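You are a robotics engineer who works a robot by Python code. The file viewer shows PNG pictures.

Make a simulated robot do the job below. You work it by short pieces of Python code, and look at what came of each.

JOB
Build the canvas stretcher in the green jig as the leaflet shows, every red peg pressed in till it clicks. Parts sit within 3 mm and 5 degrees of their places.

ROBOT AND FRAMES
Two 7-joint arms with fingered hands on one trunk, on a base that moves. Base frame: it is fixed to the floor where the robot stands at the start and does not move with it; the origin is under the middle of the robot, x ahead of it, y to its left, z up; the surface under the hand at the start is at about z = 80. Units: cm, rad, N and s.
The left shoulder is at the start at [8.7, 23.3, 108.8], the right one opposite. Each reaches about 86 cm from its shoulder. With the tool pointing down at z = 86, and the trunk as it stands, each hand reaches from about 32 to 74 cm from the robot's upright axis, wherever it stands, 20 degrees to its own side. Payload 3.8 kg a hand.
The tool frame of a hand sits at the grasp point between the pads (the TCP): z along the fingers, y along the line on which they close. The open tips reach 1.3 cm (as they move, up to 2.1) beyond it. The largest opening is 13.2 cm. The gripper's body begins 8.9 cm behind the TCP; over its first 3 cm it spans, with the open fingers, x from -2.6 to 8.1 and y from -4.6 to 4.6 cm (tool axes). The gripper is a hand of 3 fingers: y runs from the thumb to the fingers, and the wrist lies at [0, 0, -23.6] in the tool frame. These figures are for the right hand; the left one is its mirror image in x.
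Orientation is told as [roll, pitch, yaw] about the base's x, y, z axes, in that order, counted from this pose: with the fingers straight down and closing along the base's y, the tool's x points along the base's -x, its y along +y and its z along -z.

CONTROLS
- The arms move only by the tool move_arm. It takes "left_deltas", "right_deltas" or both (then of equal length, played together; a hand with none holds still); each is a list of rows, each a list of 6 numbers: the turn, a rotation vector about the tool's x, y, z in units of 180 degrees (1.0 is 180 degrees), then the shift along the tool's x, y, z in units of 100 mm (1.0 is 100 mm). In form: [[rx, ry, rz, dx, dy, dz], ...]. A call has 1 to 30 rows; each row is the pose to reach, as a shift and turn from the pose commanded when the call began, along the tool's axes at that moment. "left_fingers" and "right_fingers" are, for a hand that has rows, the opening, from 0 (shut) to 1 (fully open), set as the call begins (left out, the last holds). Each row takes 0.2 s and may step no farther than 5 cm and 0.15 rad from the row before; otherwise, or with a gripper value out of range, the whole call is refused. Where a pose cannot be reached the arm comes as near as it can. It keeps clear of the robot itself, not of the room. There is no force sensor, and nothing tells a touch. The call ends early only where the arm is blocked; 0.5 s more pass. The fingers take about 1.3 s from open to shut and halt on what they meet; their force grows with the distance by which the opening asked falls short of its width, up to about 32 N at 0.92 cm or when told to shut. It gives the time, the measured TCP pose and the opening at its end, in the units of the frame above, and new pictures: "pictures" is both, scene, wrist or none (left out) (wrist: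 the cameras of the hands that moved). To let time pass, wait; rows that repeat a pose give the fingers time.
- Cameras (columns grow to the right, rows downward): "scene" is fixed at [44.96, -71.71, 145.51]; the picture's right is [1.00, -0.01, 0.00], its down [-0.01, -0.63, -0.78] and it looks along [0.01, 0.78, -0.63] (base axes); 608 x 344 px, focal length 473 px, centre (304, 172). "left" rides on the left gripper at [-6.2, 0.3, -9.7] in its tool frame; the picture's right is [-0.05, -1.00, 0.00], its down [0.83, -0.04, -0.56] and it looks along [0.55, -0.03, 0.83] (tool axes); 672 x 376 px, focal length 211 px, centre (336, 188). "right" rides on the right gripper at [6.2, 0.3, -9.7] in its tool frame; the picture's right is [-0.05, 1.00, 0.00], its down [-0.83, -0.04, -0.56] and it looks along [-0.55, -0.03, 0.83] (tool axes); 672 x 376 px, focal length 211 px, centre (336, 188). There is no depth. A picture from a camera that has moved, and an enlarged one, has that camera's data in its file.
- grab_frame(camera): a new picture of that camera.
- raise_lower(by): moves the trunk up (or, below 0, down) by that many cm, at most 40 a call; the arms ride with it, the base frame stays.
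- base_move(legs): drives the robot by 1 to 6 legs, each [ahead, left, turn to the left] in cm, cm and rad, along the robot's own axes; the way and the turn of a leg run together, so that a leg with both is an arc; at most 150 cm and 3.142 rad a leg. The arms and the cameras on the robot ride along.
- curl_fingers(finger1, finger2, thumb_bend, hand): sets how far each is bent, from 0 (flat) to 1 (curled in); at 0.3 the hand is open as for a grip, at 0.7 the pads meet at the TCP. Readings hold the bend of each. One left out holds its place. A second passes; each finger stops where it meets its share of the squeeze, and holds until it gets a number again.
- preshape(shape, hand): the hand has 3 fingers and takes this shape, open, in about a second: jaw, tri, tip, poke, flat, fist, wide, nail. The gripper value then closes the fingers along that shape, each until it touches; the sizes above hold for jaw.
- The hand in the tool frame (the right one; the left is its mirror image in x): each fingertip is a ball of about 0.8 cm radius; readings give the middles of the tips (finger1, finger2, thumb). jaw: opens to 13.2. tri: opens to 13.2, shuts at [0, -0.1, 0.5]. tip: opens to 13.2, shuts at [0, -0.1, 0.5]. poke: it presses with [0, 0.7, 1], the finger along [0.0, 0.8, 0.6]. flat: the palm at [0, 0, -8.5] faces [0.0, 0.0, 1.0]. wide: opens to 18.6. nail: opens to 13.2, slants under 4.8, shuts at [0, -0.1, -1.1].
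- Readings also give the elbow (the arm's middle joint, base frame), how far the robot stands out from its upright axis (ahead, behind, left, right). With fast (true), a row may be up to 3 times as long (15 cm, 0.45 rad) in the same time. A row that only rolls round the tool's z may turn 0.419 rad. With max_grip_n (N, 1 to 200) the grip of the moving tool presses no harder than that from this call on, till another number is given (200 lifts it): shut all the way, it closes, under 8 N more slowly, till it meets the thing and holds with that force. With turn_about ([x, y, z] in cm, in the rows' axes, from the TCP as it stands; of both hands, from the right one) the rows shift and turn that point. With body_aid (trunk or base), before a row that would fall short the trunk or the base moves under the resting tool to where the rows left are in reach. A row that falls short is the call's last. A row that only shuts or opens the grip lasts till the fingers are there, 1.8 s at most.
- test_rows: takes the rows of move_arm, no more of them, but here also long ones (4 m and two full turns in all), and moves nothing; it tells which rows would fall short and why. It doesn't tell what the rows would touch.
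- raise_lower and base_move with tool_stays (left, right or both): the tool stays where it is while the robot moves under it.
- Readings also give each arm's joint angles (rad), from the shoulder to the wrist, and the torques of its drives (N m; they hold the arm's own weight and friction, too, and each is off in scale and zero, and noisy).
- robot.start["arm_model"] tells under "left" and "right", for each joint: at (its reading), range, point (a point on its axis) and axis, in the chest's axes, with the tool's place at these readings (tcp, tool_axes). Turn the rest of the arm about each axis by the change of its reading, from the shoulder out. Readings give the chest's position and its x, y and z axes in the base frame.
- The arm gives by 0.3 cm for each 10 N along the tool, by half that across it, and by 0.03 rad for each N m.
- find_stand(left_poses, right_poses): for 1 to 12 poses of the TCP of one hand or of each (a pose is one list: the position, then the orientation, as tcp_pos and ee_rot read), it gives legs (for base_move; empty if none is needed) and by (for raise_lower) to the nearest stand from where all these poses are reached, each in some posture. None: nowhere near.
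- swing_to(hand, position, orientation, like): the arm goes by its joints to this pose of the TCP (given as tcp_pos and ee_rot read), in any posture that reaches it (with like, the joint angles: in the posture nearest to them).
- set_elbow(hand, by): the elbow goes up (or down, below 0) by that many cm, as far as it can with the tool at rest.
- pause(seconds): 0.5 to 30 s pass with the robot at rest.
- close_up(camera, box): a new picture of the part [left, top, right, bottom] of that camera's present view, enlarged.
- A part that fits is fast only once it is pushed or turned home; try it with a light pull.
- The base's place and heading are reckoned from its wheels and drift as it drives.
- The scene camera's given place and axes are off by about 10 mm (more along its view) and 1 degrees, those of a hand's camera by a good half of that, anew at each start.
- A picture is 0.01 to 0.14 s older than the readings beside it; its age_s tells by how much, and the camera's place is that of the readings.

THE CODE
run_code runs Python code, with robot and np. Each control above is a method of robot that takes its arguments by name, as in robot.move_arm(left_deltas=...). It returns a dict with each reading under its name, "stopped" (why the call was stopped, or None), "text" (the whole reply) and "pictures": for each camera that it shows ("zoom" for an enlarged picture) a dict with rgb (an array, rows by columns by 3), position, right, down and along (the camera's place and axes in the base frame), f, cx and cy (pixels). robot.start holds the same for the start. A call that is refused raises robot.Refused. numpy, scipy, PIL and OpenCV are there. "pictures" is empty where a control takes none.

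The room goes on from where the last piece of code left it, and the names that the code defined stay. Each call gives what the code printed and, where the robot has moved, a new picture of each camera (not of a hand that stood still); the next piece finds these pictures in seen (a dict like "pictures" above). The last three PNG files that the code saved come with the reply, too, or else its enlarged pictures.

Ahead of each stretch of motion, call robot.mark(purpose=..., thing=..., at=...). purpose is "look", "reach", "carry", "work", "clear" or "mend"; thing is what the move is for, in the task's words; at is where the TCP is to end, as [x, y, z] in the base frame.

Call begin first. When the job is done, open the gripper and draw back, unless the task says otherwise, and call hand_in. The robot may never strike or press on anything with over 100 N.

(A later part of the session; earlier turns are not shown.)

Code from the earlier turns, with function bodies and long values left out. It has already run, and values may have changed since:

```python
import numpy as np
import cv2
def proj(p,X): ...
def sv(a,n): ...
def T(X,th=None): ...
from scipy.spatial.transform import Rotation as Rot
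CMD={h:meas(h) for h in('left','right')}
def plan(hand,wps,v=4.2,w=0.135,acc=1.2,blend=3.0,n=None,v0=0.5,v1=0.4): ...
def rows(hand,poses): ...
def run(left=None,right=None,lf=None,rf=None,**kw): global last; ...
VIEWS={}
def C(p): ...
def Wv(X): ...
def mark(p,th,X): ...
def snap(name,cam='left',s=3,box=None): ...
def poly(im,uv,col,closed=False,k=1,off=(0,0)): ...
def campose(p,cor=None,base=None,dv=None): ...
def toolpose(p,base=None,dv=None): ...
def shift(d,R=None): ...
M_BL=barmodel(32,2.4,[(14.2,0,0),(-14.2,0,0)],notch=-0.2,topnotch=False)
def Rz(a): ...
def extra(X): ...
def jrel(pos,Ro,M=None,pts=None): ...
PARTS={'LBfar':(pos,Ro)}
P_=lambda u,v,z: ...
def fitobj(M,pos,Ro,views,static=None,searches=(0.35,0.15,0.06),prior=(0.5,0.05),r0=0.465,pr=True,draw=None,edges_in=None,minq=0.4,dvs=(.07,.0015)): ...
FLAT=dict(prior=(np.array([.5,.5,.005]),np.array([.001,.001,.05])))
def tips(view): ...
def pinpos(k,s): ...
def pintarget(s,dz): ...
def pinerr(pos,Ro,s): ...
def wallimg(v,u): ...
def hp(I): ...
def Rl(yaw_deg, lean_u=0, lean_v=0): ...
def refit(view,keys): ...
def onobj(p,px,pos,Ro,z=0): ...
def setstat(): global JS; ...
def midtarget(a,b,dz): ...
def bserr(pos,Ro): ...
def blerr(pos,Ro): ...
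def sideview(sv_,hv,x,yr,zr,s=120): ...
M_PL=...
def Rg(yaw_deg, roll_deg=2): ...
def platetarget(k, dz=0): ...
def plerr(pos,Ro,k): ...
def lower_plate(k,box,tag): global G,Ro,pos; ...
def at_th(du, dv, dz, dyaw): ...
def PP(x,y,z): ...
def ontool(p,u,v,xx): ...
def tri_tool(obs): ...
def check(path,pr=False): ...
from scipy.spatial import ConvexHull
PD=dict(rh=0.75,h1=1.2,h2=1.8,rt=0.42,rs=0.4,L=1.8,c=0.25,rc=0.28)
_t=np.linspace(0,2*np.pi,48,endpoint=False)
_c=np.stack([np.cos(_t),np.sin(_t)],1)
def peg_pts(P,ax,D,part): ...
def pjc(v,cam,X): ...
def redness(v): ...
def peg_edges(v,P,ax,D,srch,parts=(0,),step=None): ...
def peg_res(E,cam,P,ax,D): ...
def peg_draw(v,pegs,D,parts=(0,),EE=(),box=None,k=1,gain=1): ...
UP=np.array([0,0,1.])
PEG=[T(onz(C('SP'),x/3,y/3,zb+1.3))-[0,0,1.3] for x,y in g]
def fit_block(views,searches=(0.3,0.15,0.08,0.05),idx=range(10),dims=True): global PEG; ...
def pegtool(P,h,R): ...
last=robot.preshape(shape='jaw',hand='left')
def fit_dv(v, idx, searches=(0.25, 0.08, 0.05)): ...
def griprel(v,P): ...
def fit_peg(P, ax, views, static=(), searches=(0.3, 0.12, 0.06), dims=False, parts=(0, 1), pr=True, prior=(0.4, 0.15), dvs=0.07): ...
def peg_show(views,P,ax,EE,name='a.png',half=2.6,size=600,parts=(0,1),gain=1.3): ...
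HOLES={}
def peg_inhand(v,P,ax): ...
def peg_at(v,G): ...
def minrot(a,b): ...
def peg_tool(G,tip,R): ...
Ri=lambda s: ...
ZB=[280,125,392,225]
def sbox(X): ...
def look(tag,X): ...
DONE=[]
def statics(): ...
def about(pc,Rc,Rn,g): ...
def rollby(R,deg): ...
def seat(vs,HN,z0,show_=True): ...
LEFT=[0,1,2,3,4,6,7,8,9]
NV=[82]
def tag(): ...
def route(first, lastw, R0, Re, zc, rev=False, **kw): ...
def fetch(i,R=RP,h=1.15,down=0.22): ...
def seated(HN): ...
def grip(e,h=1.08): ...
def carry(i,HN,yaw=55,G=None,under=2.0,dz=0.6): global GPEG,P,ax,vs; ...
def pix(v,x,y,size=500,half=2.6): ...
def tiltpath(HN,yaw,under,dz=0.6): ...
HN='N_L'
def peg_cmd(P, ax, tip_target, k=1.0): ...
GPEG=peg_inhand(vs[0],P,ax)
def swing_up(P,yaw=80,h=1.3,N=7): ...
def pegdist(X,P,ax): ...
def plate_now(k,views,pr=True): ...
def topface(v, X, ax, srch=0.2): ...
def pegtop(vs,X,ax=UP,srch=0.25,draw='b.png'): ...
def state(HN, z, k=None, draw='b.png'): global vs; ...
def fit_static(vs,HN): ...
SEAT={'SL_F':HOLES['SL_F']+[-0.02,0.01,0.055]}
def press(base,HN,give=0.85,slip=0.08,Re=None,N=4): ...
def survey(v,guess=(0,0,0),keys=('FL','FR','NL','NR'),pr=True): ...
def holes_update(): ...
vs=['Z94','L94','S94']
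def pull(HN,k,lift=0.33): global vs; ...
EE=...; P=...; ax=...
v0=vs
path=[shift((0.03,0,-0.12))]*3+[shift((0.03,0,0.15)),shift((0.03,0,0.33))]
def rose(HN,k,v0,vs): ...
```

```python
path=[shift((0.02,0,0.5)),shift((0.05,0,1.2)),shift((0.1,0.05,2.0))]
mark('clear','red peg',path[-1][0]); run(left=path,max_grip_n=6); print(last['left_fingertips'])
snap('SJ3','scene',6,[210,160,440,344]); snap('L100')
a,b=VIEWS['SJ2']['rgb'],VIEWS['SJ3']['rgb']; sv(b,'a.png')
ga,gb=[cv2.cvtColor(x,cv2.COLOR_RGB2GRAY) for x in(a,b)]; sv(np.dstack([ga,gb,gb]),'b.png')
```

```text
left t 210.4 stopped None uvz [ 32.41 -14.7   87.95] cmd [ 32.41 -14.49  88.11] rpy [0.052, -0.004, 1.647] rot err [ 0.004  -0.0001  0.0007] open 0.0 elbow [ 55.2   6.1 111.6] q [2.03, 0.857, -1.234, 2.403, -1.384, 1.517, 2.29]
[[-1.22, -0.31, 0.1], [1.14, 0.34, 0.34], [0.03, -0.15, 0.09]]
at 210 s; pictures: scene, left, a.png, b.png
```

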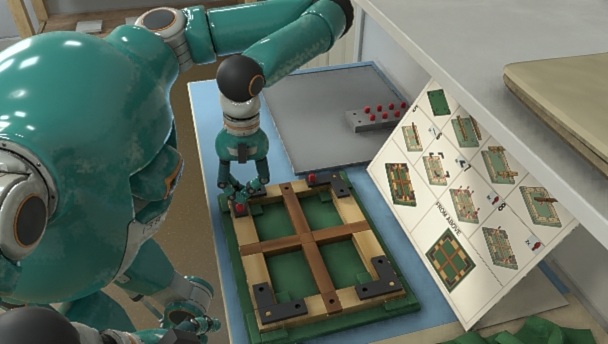

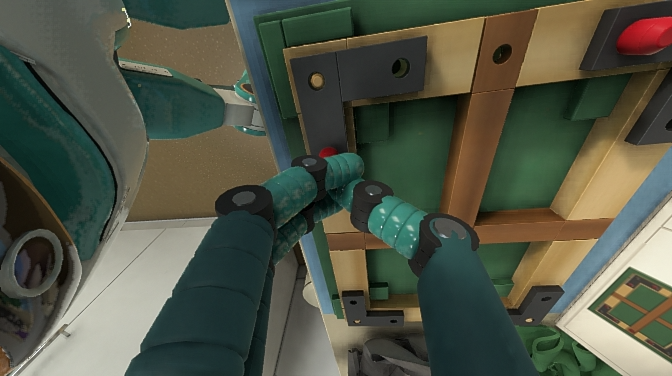

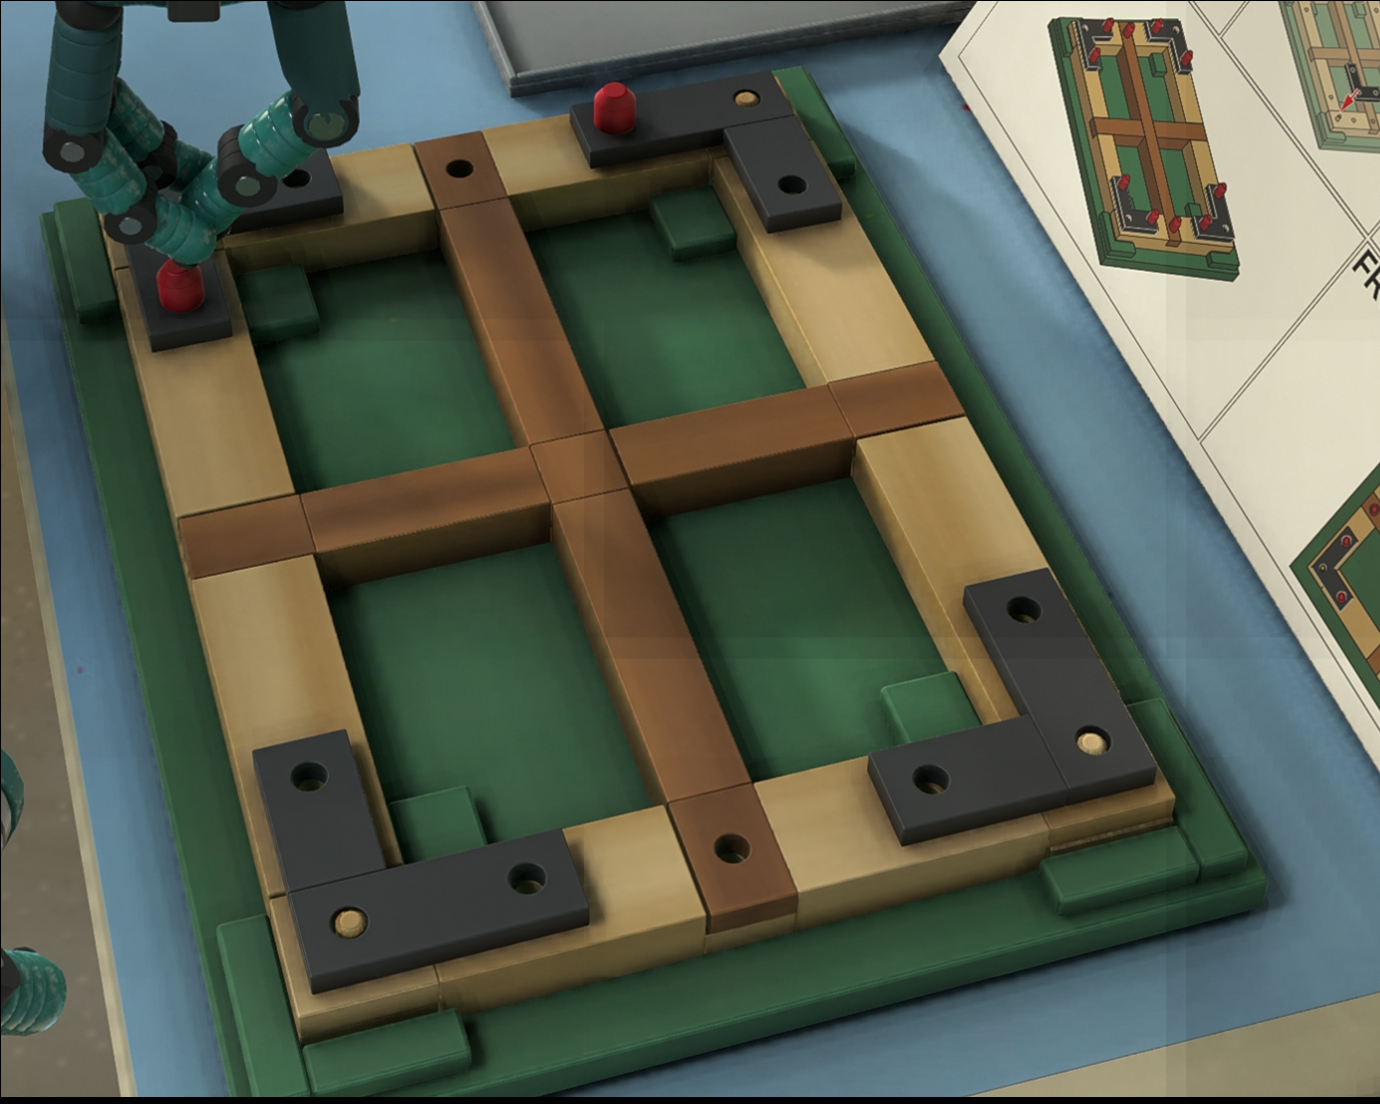

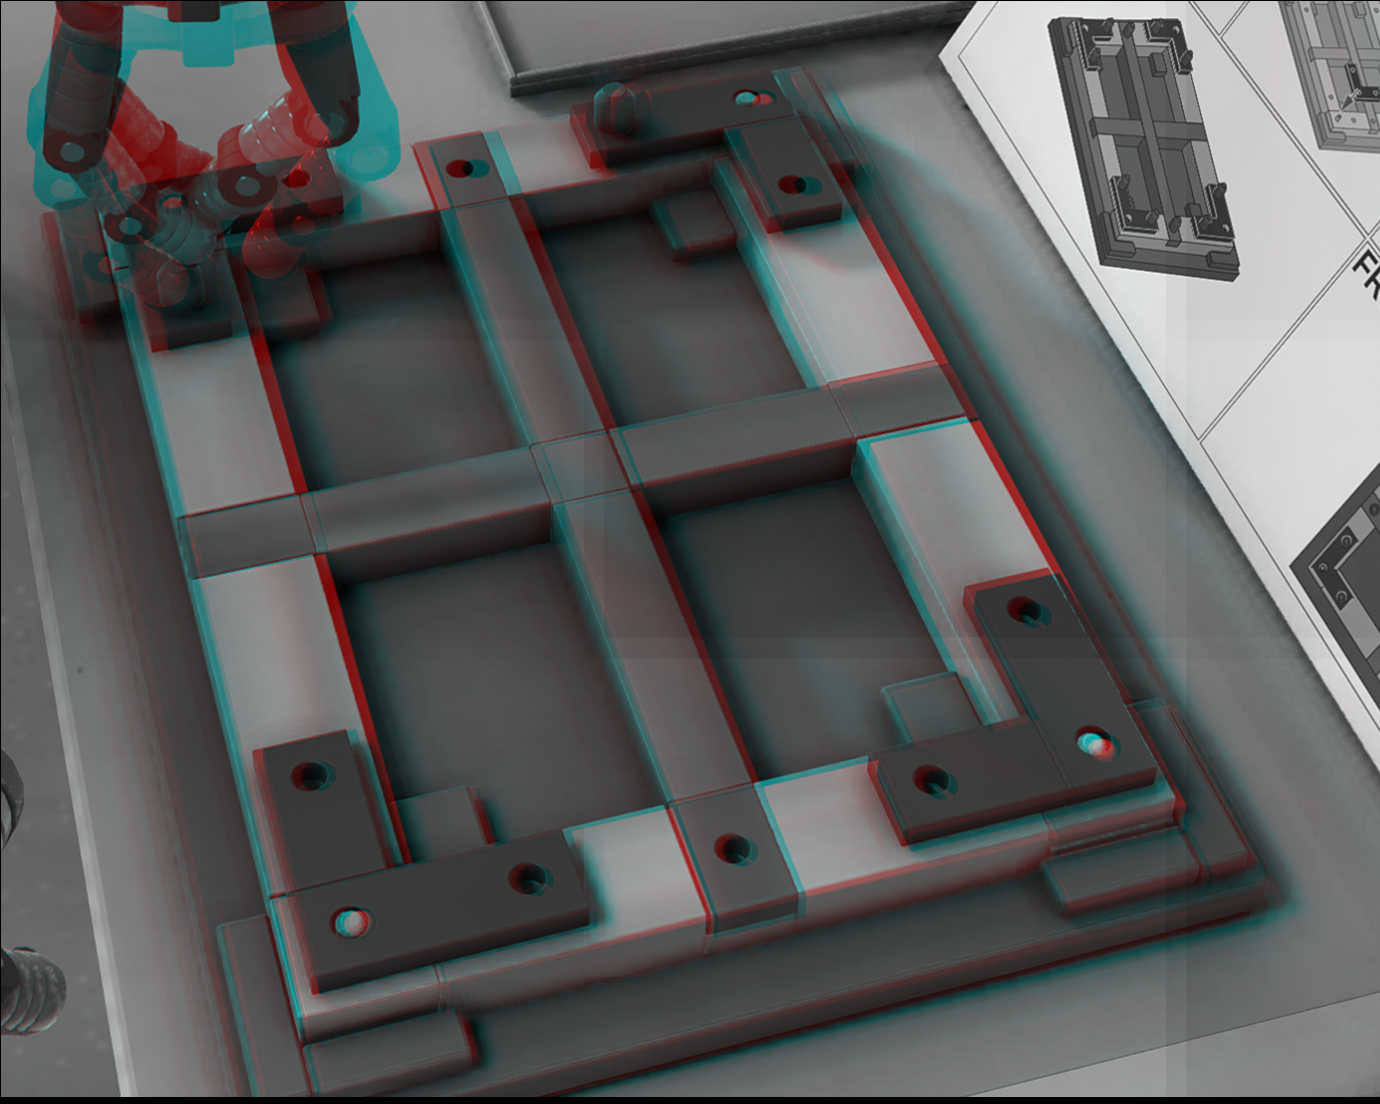

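```python
DONE.append('N_L'); SEAT['N_L']=HOLES['N_L']
RP=Rg(50,1)
def fetch(i,R=None,h=1.05,rise=2.9,hold=0):
    R=RP if R is None else R
    p0,R0=CMD['left']; pe=pegtool(PEG[i],h,R)
    path=route([p0+[0,0,rise]],[pe+[0,0,3.0],pe],R0,R,88.6,v=4.6,acc=1.1,blend=1.7)
    path=[(p0,R0)]*hold+path
    mark('reach','red peg',pe); run(left=path,lf=2.0/13.2,max_grip_n=8)
    n=tag(); snap('L'+n); EE=fit_dv('L'+n,LEFT); e=griprel('L'+n,PEG[i])
    sv(peg_draw('L'+n,[(PEG[j],UP) for j in LEFT],PD,EE=EE,box=[600,300,1400,800],k=1.0)[0],'c.png')
    return e
NV[0]=101
EG=fetch(6,rise=0.6)
def resurvey(shift_=None):
    n='SJ'+tag(); snap(n,'scene',6,[210,160,440,344]); out=[]
    for k in('FL','FR','NL','NR'):
        pp,RR=PARTS['P'+k]; g=np.zeros(3) if shift_ is None else shift_(pp)
        p2,R2=fitobj(M_PL,np.r_[pp[:2],84.24]+g,Rz(np.arctan2(RR[1,0],RR[0,0])),[n],searches=(0.3,0.15,0.06),r0=0.47,pr=False,**FLAT); PARTS['P'+k]=(p2,R2); out.append((k,(p2-pp)[:2].round(2).tolist(),round(float(Rot.from_matrix(R2@RR.T).as_rotvec()[2]),3)))
    pp,RR=PARTS['BL']; g=np.zeros(3) if shift_ is None else shift_(pp)
    PARTS['BL']=fitobj(M_BL,np.r_[pp[:2],83.44]+g,Rz(np.arctan2(RR[1,0],RR[0,0])),[n],searches=(0.3,0.15,0.06),pr=False,**FLAT); out.append(('BL',(PARTS['BL'][0]-pp)[:2].round(2).tolist(),round(float(Rot.from_matrix(PARTS['BL'][1]@RR.T).as_rotvec()[2]),3)))
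    print('moved',out); holes_update(); im=VIEWS[n]['rgb'].copy(); p=C(n); res=[]
    for h_,X in HOLES.items():
        if h_ in DONE:
            P_,_,EE=fit_peg(X+[0,0,0.05],UP,[n],parts=(0,),searches=(0.2,0.08,0.05),prior=((0.02,0.02,0.3),0.01),pr=False); res.append((h_,(P_-X).round(2).tolist()))
            uv=pjc(n,campose(VIEWS[n]),peg_pts(P_,UP,PD,0)); hh=ConvexHull(uv); poly(im,uv[np.r_[hh.vertices,hh.vertices[0]]],(255,255,0))
        else: poly(im,proj(p,Wv(X+0.47*np.c_[_c,0*_t])),(255,0,255))
    print('pegs (a flush one reads z 0.065)',res); sv(im,'a.png'); return n
n=resurvey(lambda X:np.array([-0.22-0.0135*(X[1]+38.4),0.1+0.01*(X[0]-32),0]))
```

```text
check 15 {'shelf': 3.2, 'bracket': 5.1, 'leaflet': 5.6, 'wall': 8.6, 'joint': 0.07, 'err': 0} end elbow [ 46.7  32.7 113. ] [ 1.58  1.73 -1.24  1.67 -1.38  1.4   0.1 ]
left t 213.8 stopped None uvz [68.78 14.03 84.21] cmd [68.91 13.99 84.28] rpy [0.018, -0.003, 1.121] rot err [ 0.0029 -0.0008 -0.0017] open 1.92 elbow [ 46.7  32.7 112.9] q [1.583, 1.726, -1.243, 1.674, -1.389, 1.396, 0.105]
dv [-0.002  0.045 -0.028] [(1, 40), (2, 29), (3, 60), (4, 60), (6, 60), (7, 60), (8, 60), (9, 59)]
grip point - peg base [-0.12  0.09  0.95] tips [[-0.56, 1.92, 0.94], [-2.01, 0.22, 0.89], [1.49, -1.24, 0.84]] radial [2.0, 2.03, 1.94]
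moved [('FL', [-0.54, 0.19], 0.008), ('FR', [-0.19, 0.27], 0.009), ('NL', [-0.58, 0.07], 0.015), ('NR', [-0.2, 0.05], 0.013), ('BL', [-0.37, 0.14], 0.012)]
pegs (a flush one reads z 0.065) [('SL_F', [-0.04, 0.01, 0.06]), ('N_L', [-0.04, 0.0, 0.16])]
at 214 s; pictures: scene, left, c.png, a.png
```

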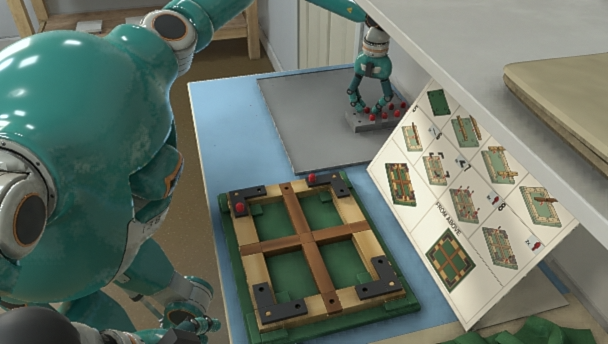

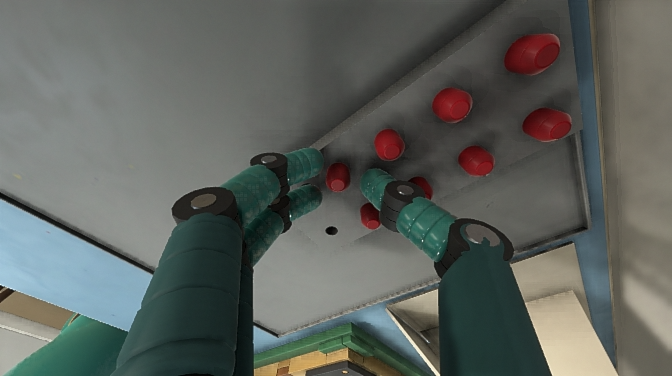

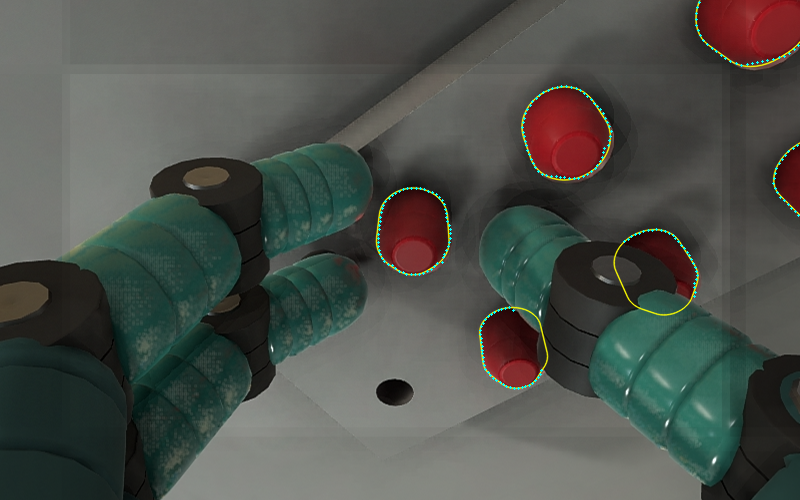

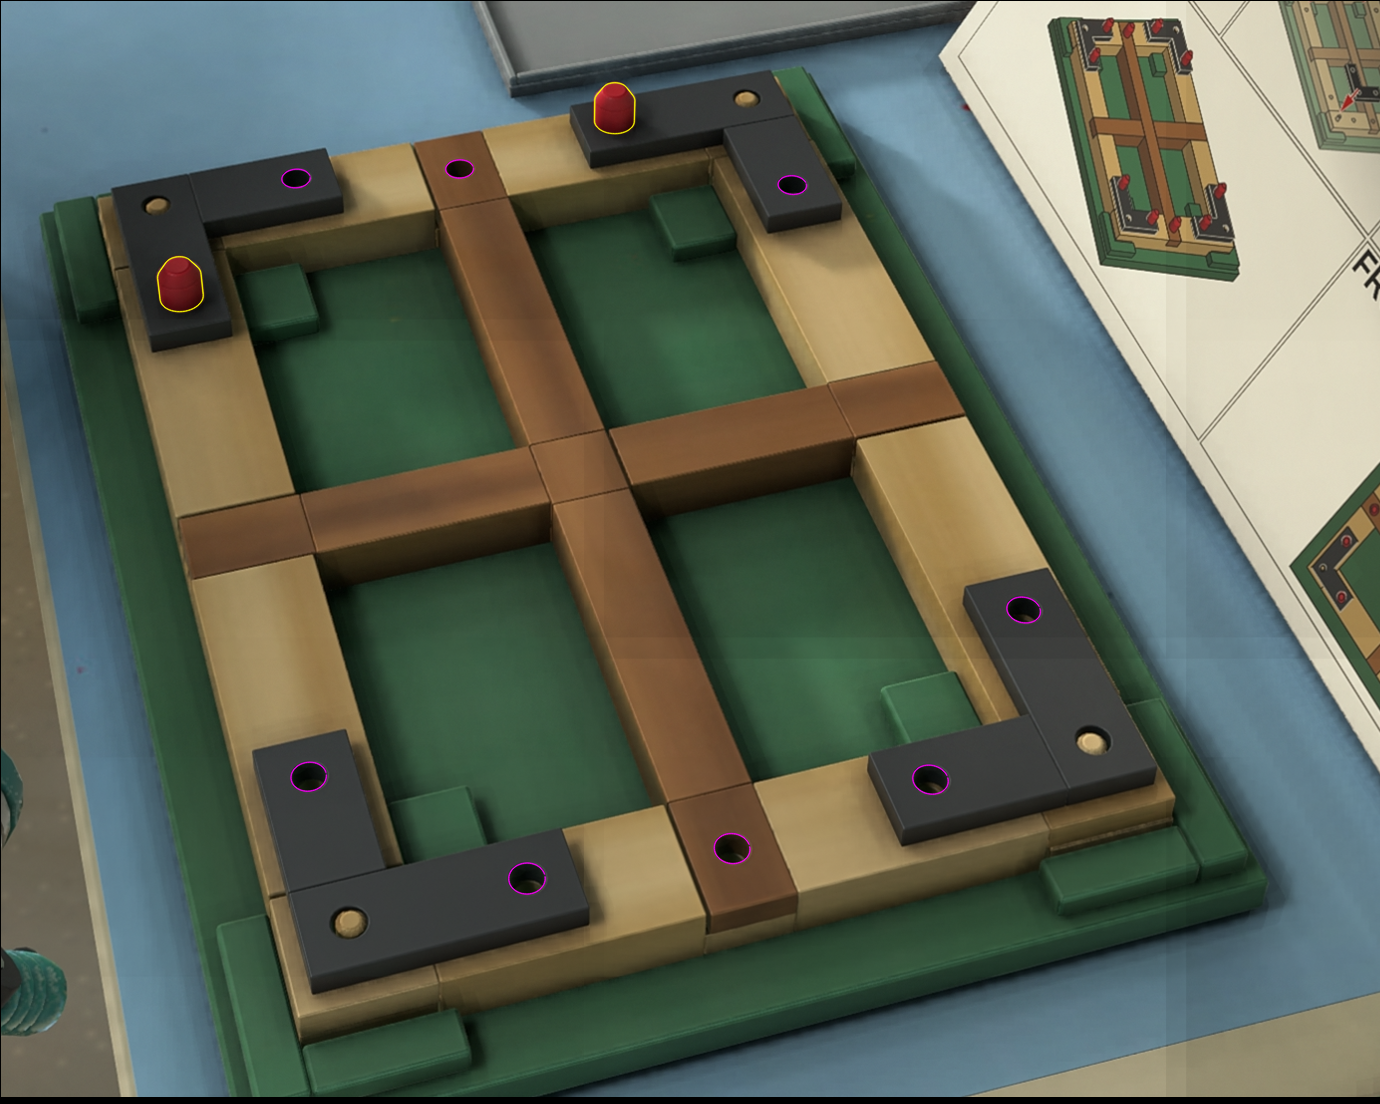

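```python
def grip(e,h=0.95,F=6):
    d=np.array([-e[0],-e[1],h-e[2]]); d[:2]*=0.8
    path=[shift(d)]*3
    mark('reach','red peg',path[-1][0]); run(left=path,lf=0,max_grip_n=F); print(last['left_fingertips'])
G0=(np.array([0,0.22,1.38]),np.array([0,0.07,-0.9975]))
pe,Re=peg_tool(G0,HOLES['SL_N']+[0,0,-1.6],Rg(60,4)); print(robot.test_rows(left_deltas=rows('left',[(pe+[0,0,3],Re),(pe,Re),(pe,Rg(60,2))]))['text'][:300])
grip(EG)
snap('L104'); snap('Z104','left',6,ZB); sv(VIEWS['Z104']['rgb'],'b.png')
```

```text
every row is in reach
left fingertips at the last pose, as now bent (base frame): [[36.5, 1.1, 85.0], [35.9, -1.2, 85.0], [39.7, -1.1, 84.8]]
left t 214.8 stopped None uvz [68.93 13.85 84.21] cmd [69.01 13.92 84.27] rpy [0.017, -0.006, 1.123] rot err [ 0.0052 -0.003   0.0003] open 0.43 elbow [ 46.7  32.3 112.8] q [1.585, 1.719, -1.241, 1.669, -1.391, 1.398, 0.105]
[[-1.21, 1.08, 0.53], [1.31, 1.27, 0.54], [0.03, -0.99, 0.39]]
at 215 s; pictures: scene, left, b.png
```

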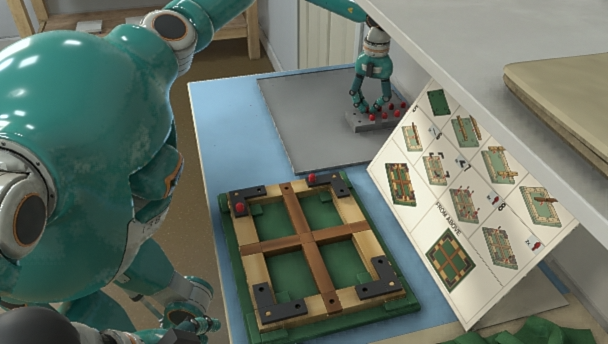

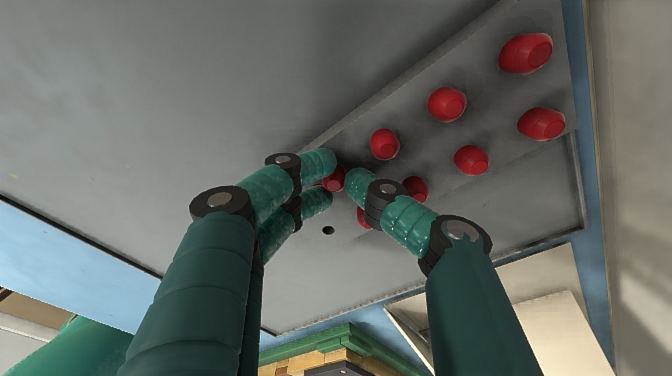

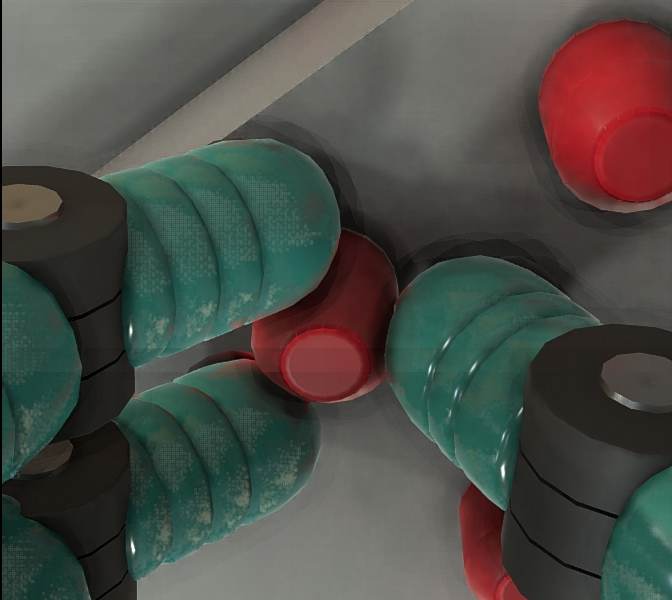

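```python
def carry(i,HN,yaw=55,G=None,dz=0.65,R=None):
    global GPEG,P,ax,vs
    G=G0 if G is None else G
    pe,Re=peg_tool(G,HOLES[HN]+[0,0,dz],Rg(yaw,4) if R is None else R)
    p0,R0=CMD['left']; up=np.r_[p0[:2],88.9]
    path=route([up],[np.r_[pe[:2],89.6],pe],R0,Re,89.7,rev=True,v=4.4,acc=1.0,blend=1.7)
    mark('carry','red peg',pe); run(left=path); print(last['left_fingertips']); LEFT.remove(i)
    vs=look(tag(),HOLES[HN]+[0,0,1.5]); fit_static(vs,None)
    P,ax,EE=fit_peg(*peg_at(vs[0],G),vs,static=statics(),searches=(0.3,0.2,0.1,0.06)); peg_show([vs[0],vs[2]],P,ax,EE,size=500)
    GPEG=peg_inhand(vs[0],P,ax); print(np.round(GPEG,3).tolist(),'tip - hole',(P-PD['L']*ax-HOLES[HN]).round(3))
HN='SL_N'; carry(6,HN,60)
```

```text
check 14 {'shelf': 3.0, 'bracket': 4.4, 'leaflet': 5.9, 'wall': 8.5, 'joint': 0.05, 'err': 0} end elbow [ 55.4  13.6 111.5] [ 1.94  1.08 -1.2   2.46 -1.36  1.54  1.77]
left t 218.1 stopped None uvz [36.5  -9.84 87.53] cmd [36.55 -9.87 87.8 ] rpy [0.076, -0.005, 1.299] rot err [0.0064 0.0044 0.0018] open 0.42 elbow [ 55.3  13.7 111.2] q [1.92, 1.07, -1.21, 2.456, -1.379, 1.539, 1.763]
[[-1.25, 1.01, 0.54], [1.19, 1.15, 0.55], [0.03, -0.9, 0.48]]
  dv [ 0.07  0.01 -0.02] 5 2  peg base [36.164 -9.66  86.199] tip [36.197 -9.629 84.647] tilt deg [-1.2 -1.1] sd [0.006 0.009 0.012 0.005 0.008] dv [0.03 0.02 0.01] []
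   [('Z104', 0, 27, 0.01), ('Z104', 1, 10, 0.003), ('L104', 0, 28, 0.011), ('L104', 1, 11, 0.005), ('S104', 0, 16, 0.026), ('S104', 1, 46, 0.012)] static [0.3 1.1 1.4 1.1 1.8]
[[0.048, 0.297, 1.37], [0.023, 0.085, -0.996]] tip - hole [-0.08   0.086  0.407]
at 218 s; pictures: scene, left, a.png
```

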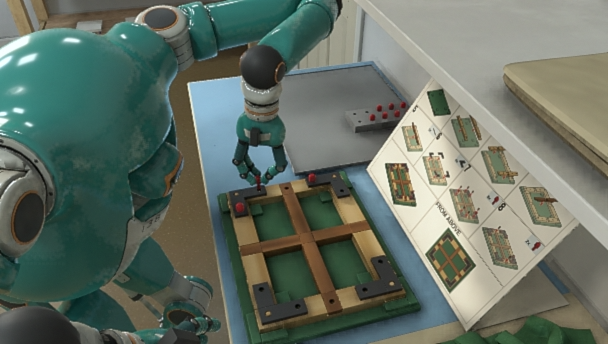

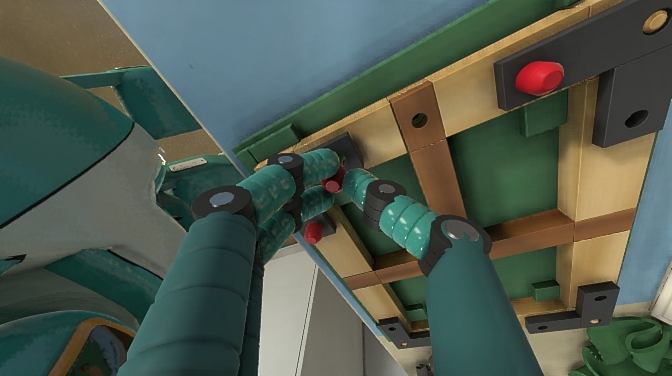

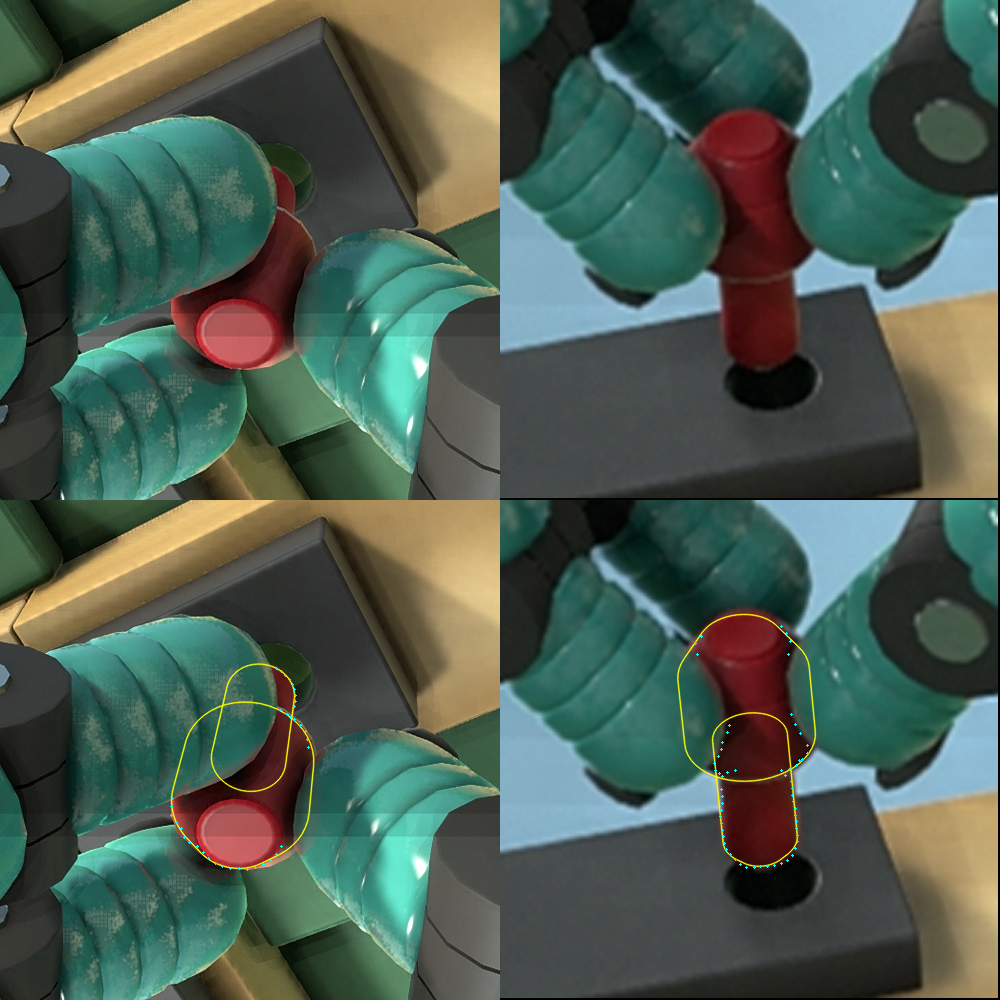

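```python
def insert(HN,depth=1.35):
    z0=(P-PD['L']*ax-HOLES[HN])[2]; H=HOLES[HN]+[-0.02,0,0]
    zs=[max(z0-0.15,0.2),-0.2,-0.7,-1.1,-depth]
    path=[peg_cmd(P,ax,H+[0,0,z],k) for z,k in zip(zs,(0.6,0.8,0.8,0.8,0.8))]
    mark('work','red peg',path[-1][0]); run(left=path,max_grip_n=8); print(last['left_fingertips'])
    return state(HN,0.5)
base=insert(HN)
```

```text
left t 219.6 stopped None uvz [ 36.69 -10.14  85.95] cmd [36.66 -9.91 86.04] rpy [0.076, 0.023, 1.299] rot err [-0.0009 -0.0009  0.0017] open 0.43 elbow [ 55.5  14.6 110.2] q [1.873, 1.082, -1.22, 2.461, -1.433, 1.506, 1.74]
[[-1.13, 0.97, 0.43], [1.19, 1.15, 0.55], [0.03, -0.9, 0.48]]
  dv [-0.02  0.13  0.16] 4 2  proud [ 0.053 -0.137  0.694] px 3.6 give 0.07 tips over the seat [1.49, 1.44, 1.33] grip point [ 0.16 -0.16  1.48]
at 220 s; pictures: scene, left, b.png
```

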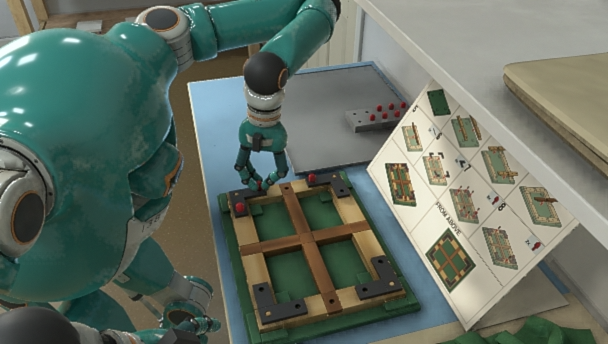

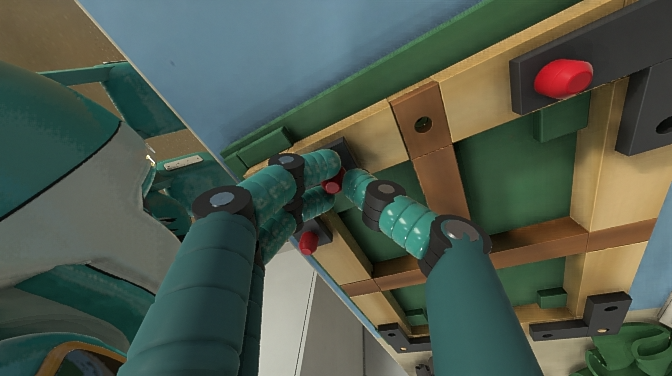

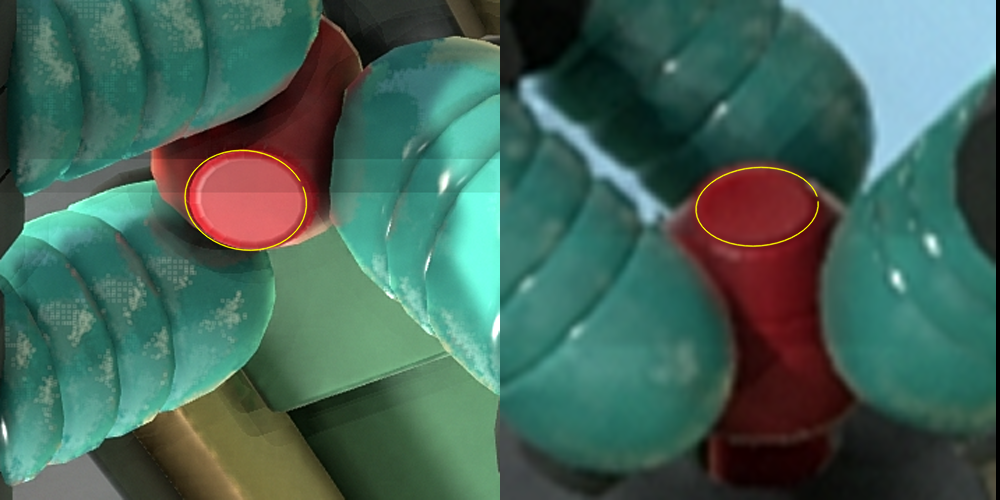

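```python
GP=np.array([0,0.3,0.42])
def regrip(base,HN,yaw,roll=2.5,h=1.24,R=None):
    pc,Rc=CMD['left']; Rn=Rg(yaw,roll) if R is None else R
    pe=pegtool(HOLES[HN]+[-0.08,0.1,0],base[2]-HOLES[HN][2]+h+0.13,Rn)
    path=[(pc+[0,0,0.2],Rc),(pe*0.7+pc*0.3,Rn),(pe,Rn)]
    mark('work','red peg',pe); run(left=path,lf=1.4/13.2); 
    return state(HN,base[2]-HOLES[HN][2])
base=regrip(base,HN,60)
```

```text
left t 220.7 stopped None uvz [36.47 -9.89 86.49] cmd [36.47 -9.77 86.71] rpy [0.047, 0.0, 1.298] rot err [0.0009 0.0032 0.0008] open 1.25 elbow [ 55.3  13.5 110.7] q [1.901, 1.063, -1.222, 2.484, -1.436, 1.532, 1.791]
  dv [-0.    0.09  0.03] 5 2  proud [ 0.042 -0.027  0.647] px 4.3 give -0.19 tips over the seat [1.87, 1.86, 1.8] grip point [-0.07  0.07  1.87]
at 221 s; pictures: scene, left, b.png
```

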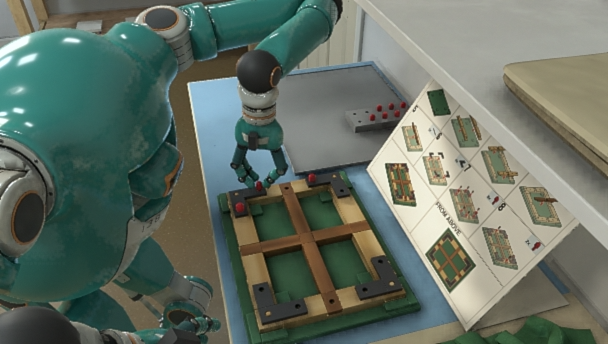

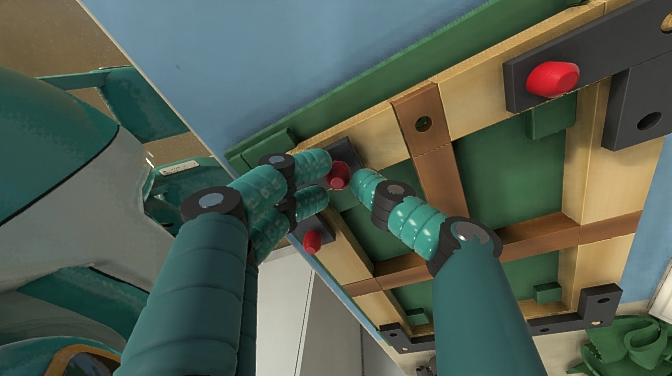

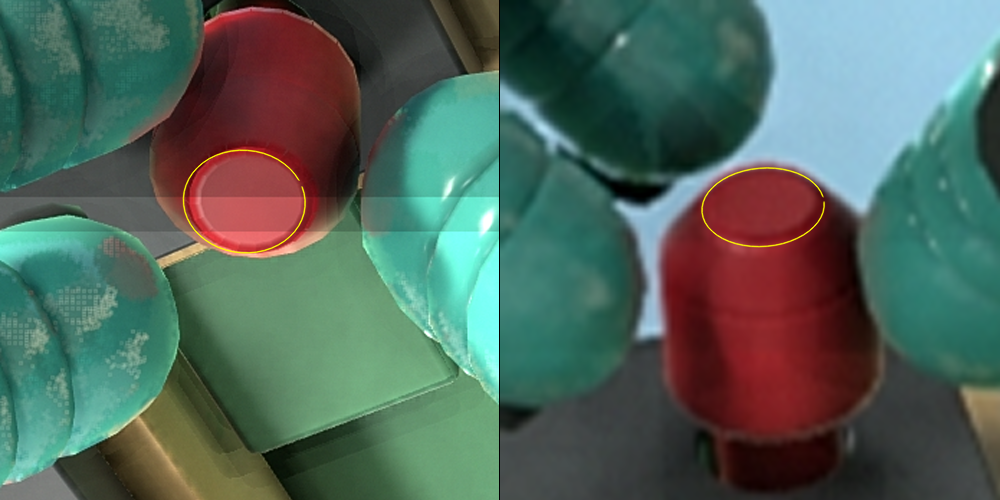

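```python
def press(base,HN,give=0.85,slip=0.13):
    t,R=toolpose(VIEWS[vs[0]]); g=(t-CMD['left'][0])[2]; dz=base[2]-HOLES[HN][2]+slip+give-g
    e=T(t+R@GP)-(HOLES[HN]+[-0.06,0.07,0]); d=np.where(abs(e[:2])>0.08,-e[:2]*0.7,0)
    path=[shift((d[0],d[1],-0.04))]*2+[shift((d[0],d[1],-dz*s)) for s in(0.1,0.35,0.62,0.85,1)]
    mark('work','red peg',path[-1][0]); run(left=path,lf=0,max_grip_n=8); print(last['left_fingertips'],np.round(last['left_joint torques'],1))
    return state(HN,0.05)
base=press(base,HN)
```

```text
left t 223.2 stopped None uvz [36.66 -9.94 85.61] cmd [36.47 -9.77 84.89] rpy [0.043, 0.0, 1.297] rot err [-0.0002 -0.0006 -0.0002] open 0.51 elbow [ 55.5  13.7 110. ] q [1.874, 1.058, -1.236, 2.48, -1.477, 1.527, 1.784]
[[-1.24, 0.67, 0.29], [1.22, 0.81, 0.5], [-0.02, -0.9, 0.27]] [ 5.7  1.6  0.1 -0.8 -0.4  0.   0. ]
  dv [-0.06  0.02 -0.01] 4 2  proud [ 0.044 -0.056  0.027] px 2.6 give 0.71 tips over the seat [1.1, 0.9, 1.06] grip point [ 0.05 -0.03  0.96]
at 223 s; pictures: scene, left, b.png
```

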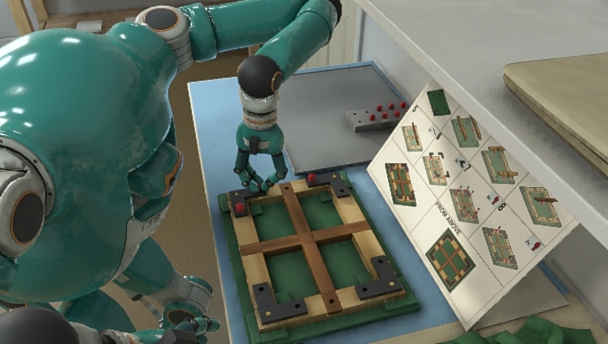

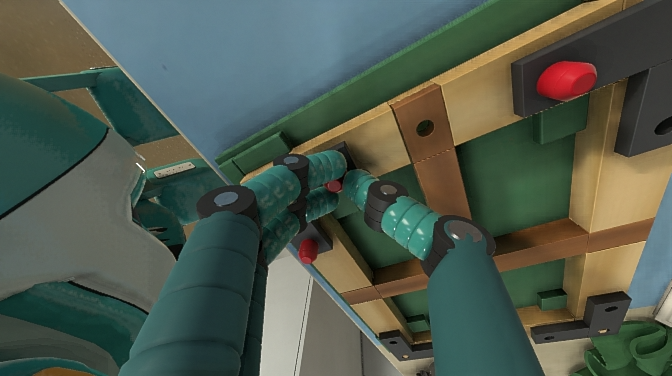

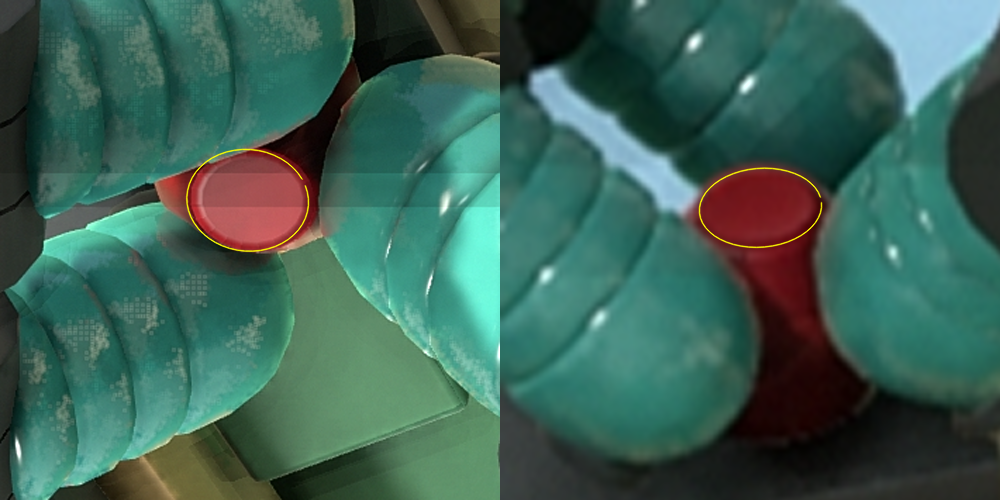

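```python
def pegheight(n,vs):
    out=[]
    P_,a_,EE=fit_peg(HOLES[n]+[0,0,0.06],UP,[vs[1],vs[2]],parts=(0,),searches=(0.15,0.1,0.06),prior=(0.1,0.03),dvs=0.02,pr=False)
    print(n,'base - hole',(P_-HOLES[n]).round(3),np.degrees(a_[:2]).round(1),[(e[0],len(e[2])) for e in EE]); return P_
for tg in('105','106','107'):
    if 'L'+tg in VIEWS: pegheight('N_L',['Z'+tg,'L'+tg,'S'+tg])
def pull(HN,k,lift=0.36):
    global vs
    t,R=toolpose(VIEWS[vs[0]]); g=(t-CMD['left'][0])[2]+lift; v0=vs
    path=[shift((0,0,g*0.6)),shift((0,0,g))]
    mark('work','red peg',path[-1][0]); run(left=path); print(last['left_fingertips'])
    base=state(HN,0.15); rose(HN,k,v0,vs); return base
base=pull(HN,'NL')
```

```text
N_L base - hole [-0.037  0.022  0.121] [-1.  1.] [('L105', 60), ('S105', 60)]
N_L base - hole [-0.033  0.029  0.115] [-1.   0.8] [('L106', 60), ('S106', 60)]
N_L base - hole [-0.032  0.033  0.105] [-0.6  0.9] [('L107', 60), ('S107', 60)]
left t 223.9 stopped None uvz [36.52 -9.82 85.86] cmd [36.47 -9.77 85.96] rpy [0.049, -0.001, 1.298] rot err [0.0024 0.0049 0.0008] open 0.23 elbow [ 55.7  13.4 110.4] q [1.881, 1.059, -1.229, 2.48, -1.461, 1.531, 1.785]
[[-1.23, 0.55, 0.39], [1.2, 0.79, 0.49], [0.05, -0.87, 0.36]]
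  dv [ 0.11 -0.06  0.04] 5 2  proud [ 0.036 -0.06   0.08 ] px 2.4 give -0.07 tips over the seat [1.3, 1.21, 1.26] grip point [ 0.06 -0.03  1.25]
the part under the peg rose by 0.019 [-0.012  0.007]
at 224 s; pictures: scene, b.png, a.png
```

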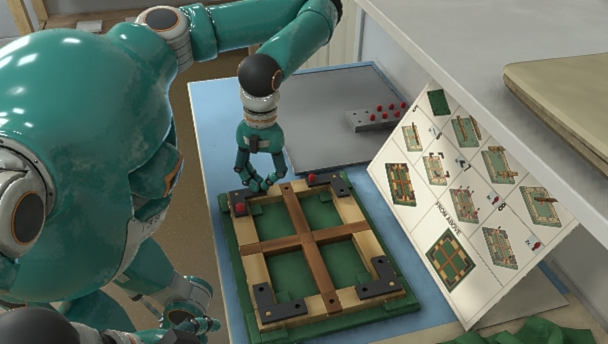

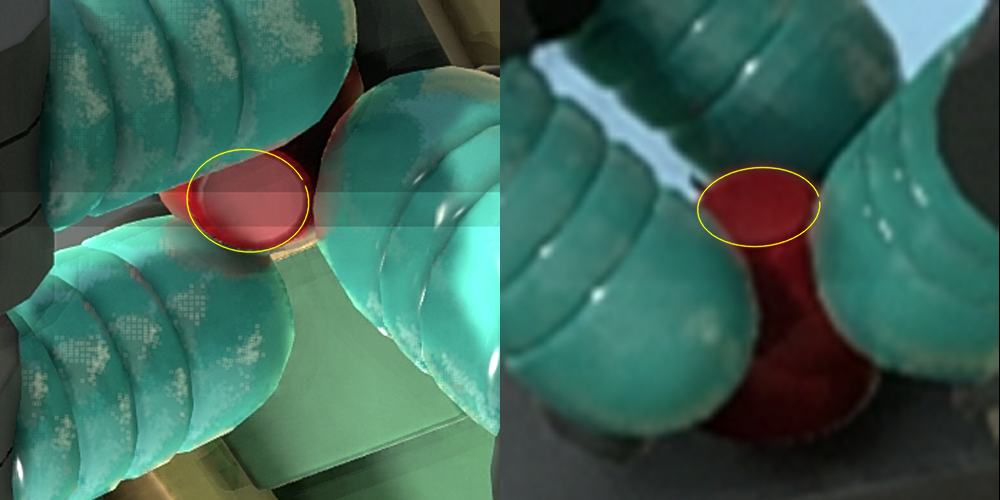

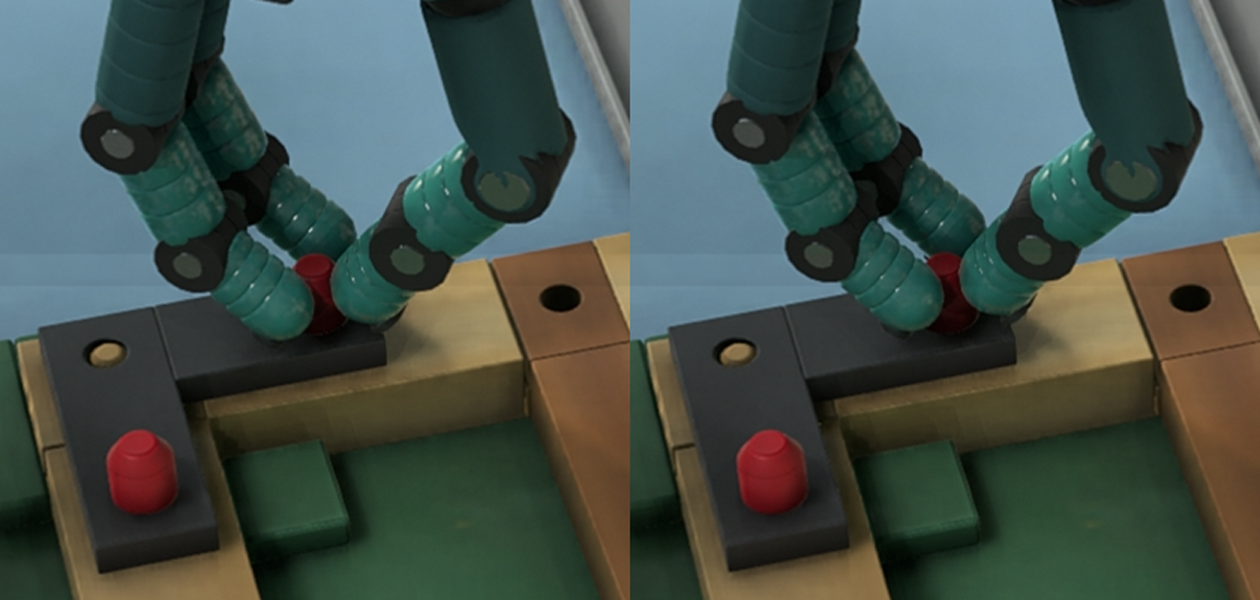

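```python
DONE.append('SL_N'); SEAT['SL_N']=HOLES['SL_N']+[0.02,-0.03,0.055]
p0,R0=CMD['left']; Rn=Rg(68,2.5); HN='N_L'; pe=pegtool(HOLES[HN]+[-0.1,0.1,0],0.06+1.3+0.15,Rn)
path=[(p0,R0)]+plan('left',[(p0+[0,0,1.9],R0),(pe+[0,0,1.8],Rn),(pe,Rn)],v=3.5,acc=1.0,blend=1.2); check(path)
mark('mend','red peg',pe); run(left=path,lf=1.5/13.2)
SEAT.pop('N_L'); SEAT_=SEAT.pop('SL_N'); base=state(HN,0.06); 
SEAT['SL_N']=pegheight('SL_N',vs); pegheight('N_L',vs); pegheight('SL_F',vs)
```

```text
check 7 {'shelf': 5.5, 'bracket': 9.6, 'leaflet': 13.9, 'wall': 23.7, 'joint': 0.02, 'err': 0} end elbow [ 55.1   5.  110.2] [ 1.99  0.82 -1.26  2.42 -1.46  1.53  2.12]
left t 226.2 stopped None uvz [ 31.89 -14.56  85.89] cmd [ 31.89 -14.55  86.16] rpy [0.042, -0.004, 1.434] rot err [ 0.0037 -0.0022 -0.0028] open 1.68 elbow [ 55.1   5.1 110.4] q [2.012, 0.817, -1.276, 2.417, -1.447, 1.513, 2.122]
  dv [-0.01  0.05 -0.  ] 3 0  proud [-0.056  0.049  0.129] px 3.2 give -0.27 tips over the seat [1.23, 1.24, 1.19] grip point [-0.1   0.14  1.24]
SL_N base - hole [ 0.029 -0.038  0.015] [-1.3  2.3] [('L109', 60), ('S109', 13)]
N_L base - hole [-0.035  0.055  0.118] [-0.2 -1.1] [('L109', 45), ('S109', 60)]
SL_F base - hole [0.   0.   0.06] [0. 0.] []
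at 226 s; pictures: scene, left, b.png
```

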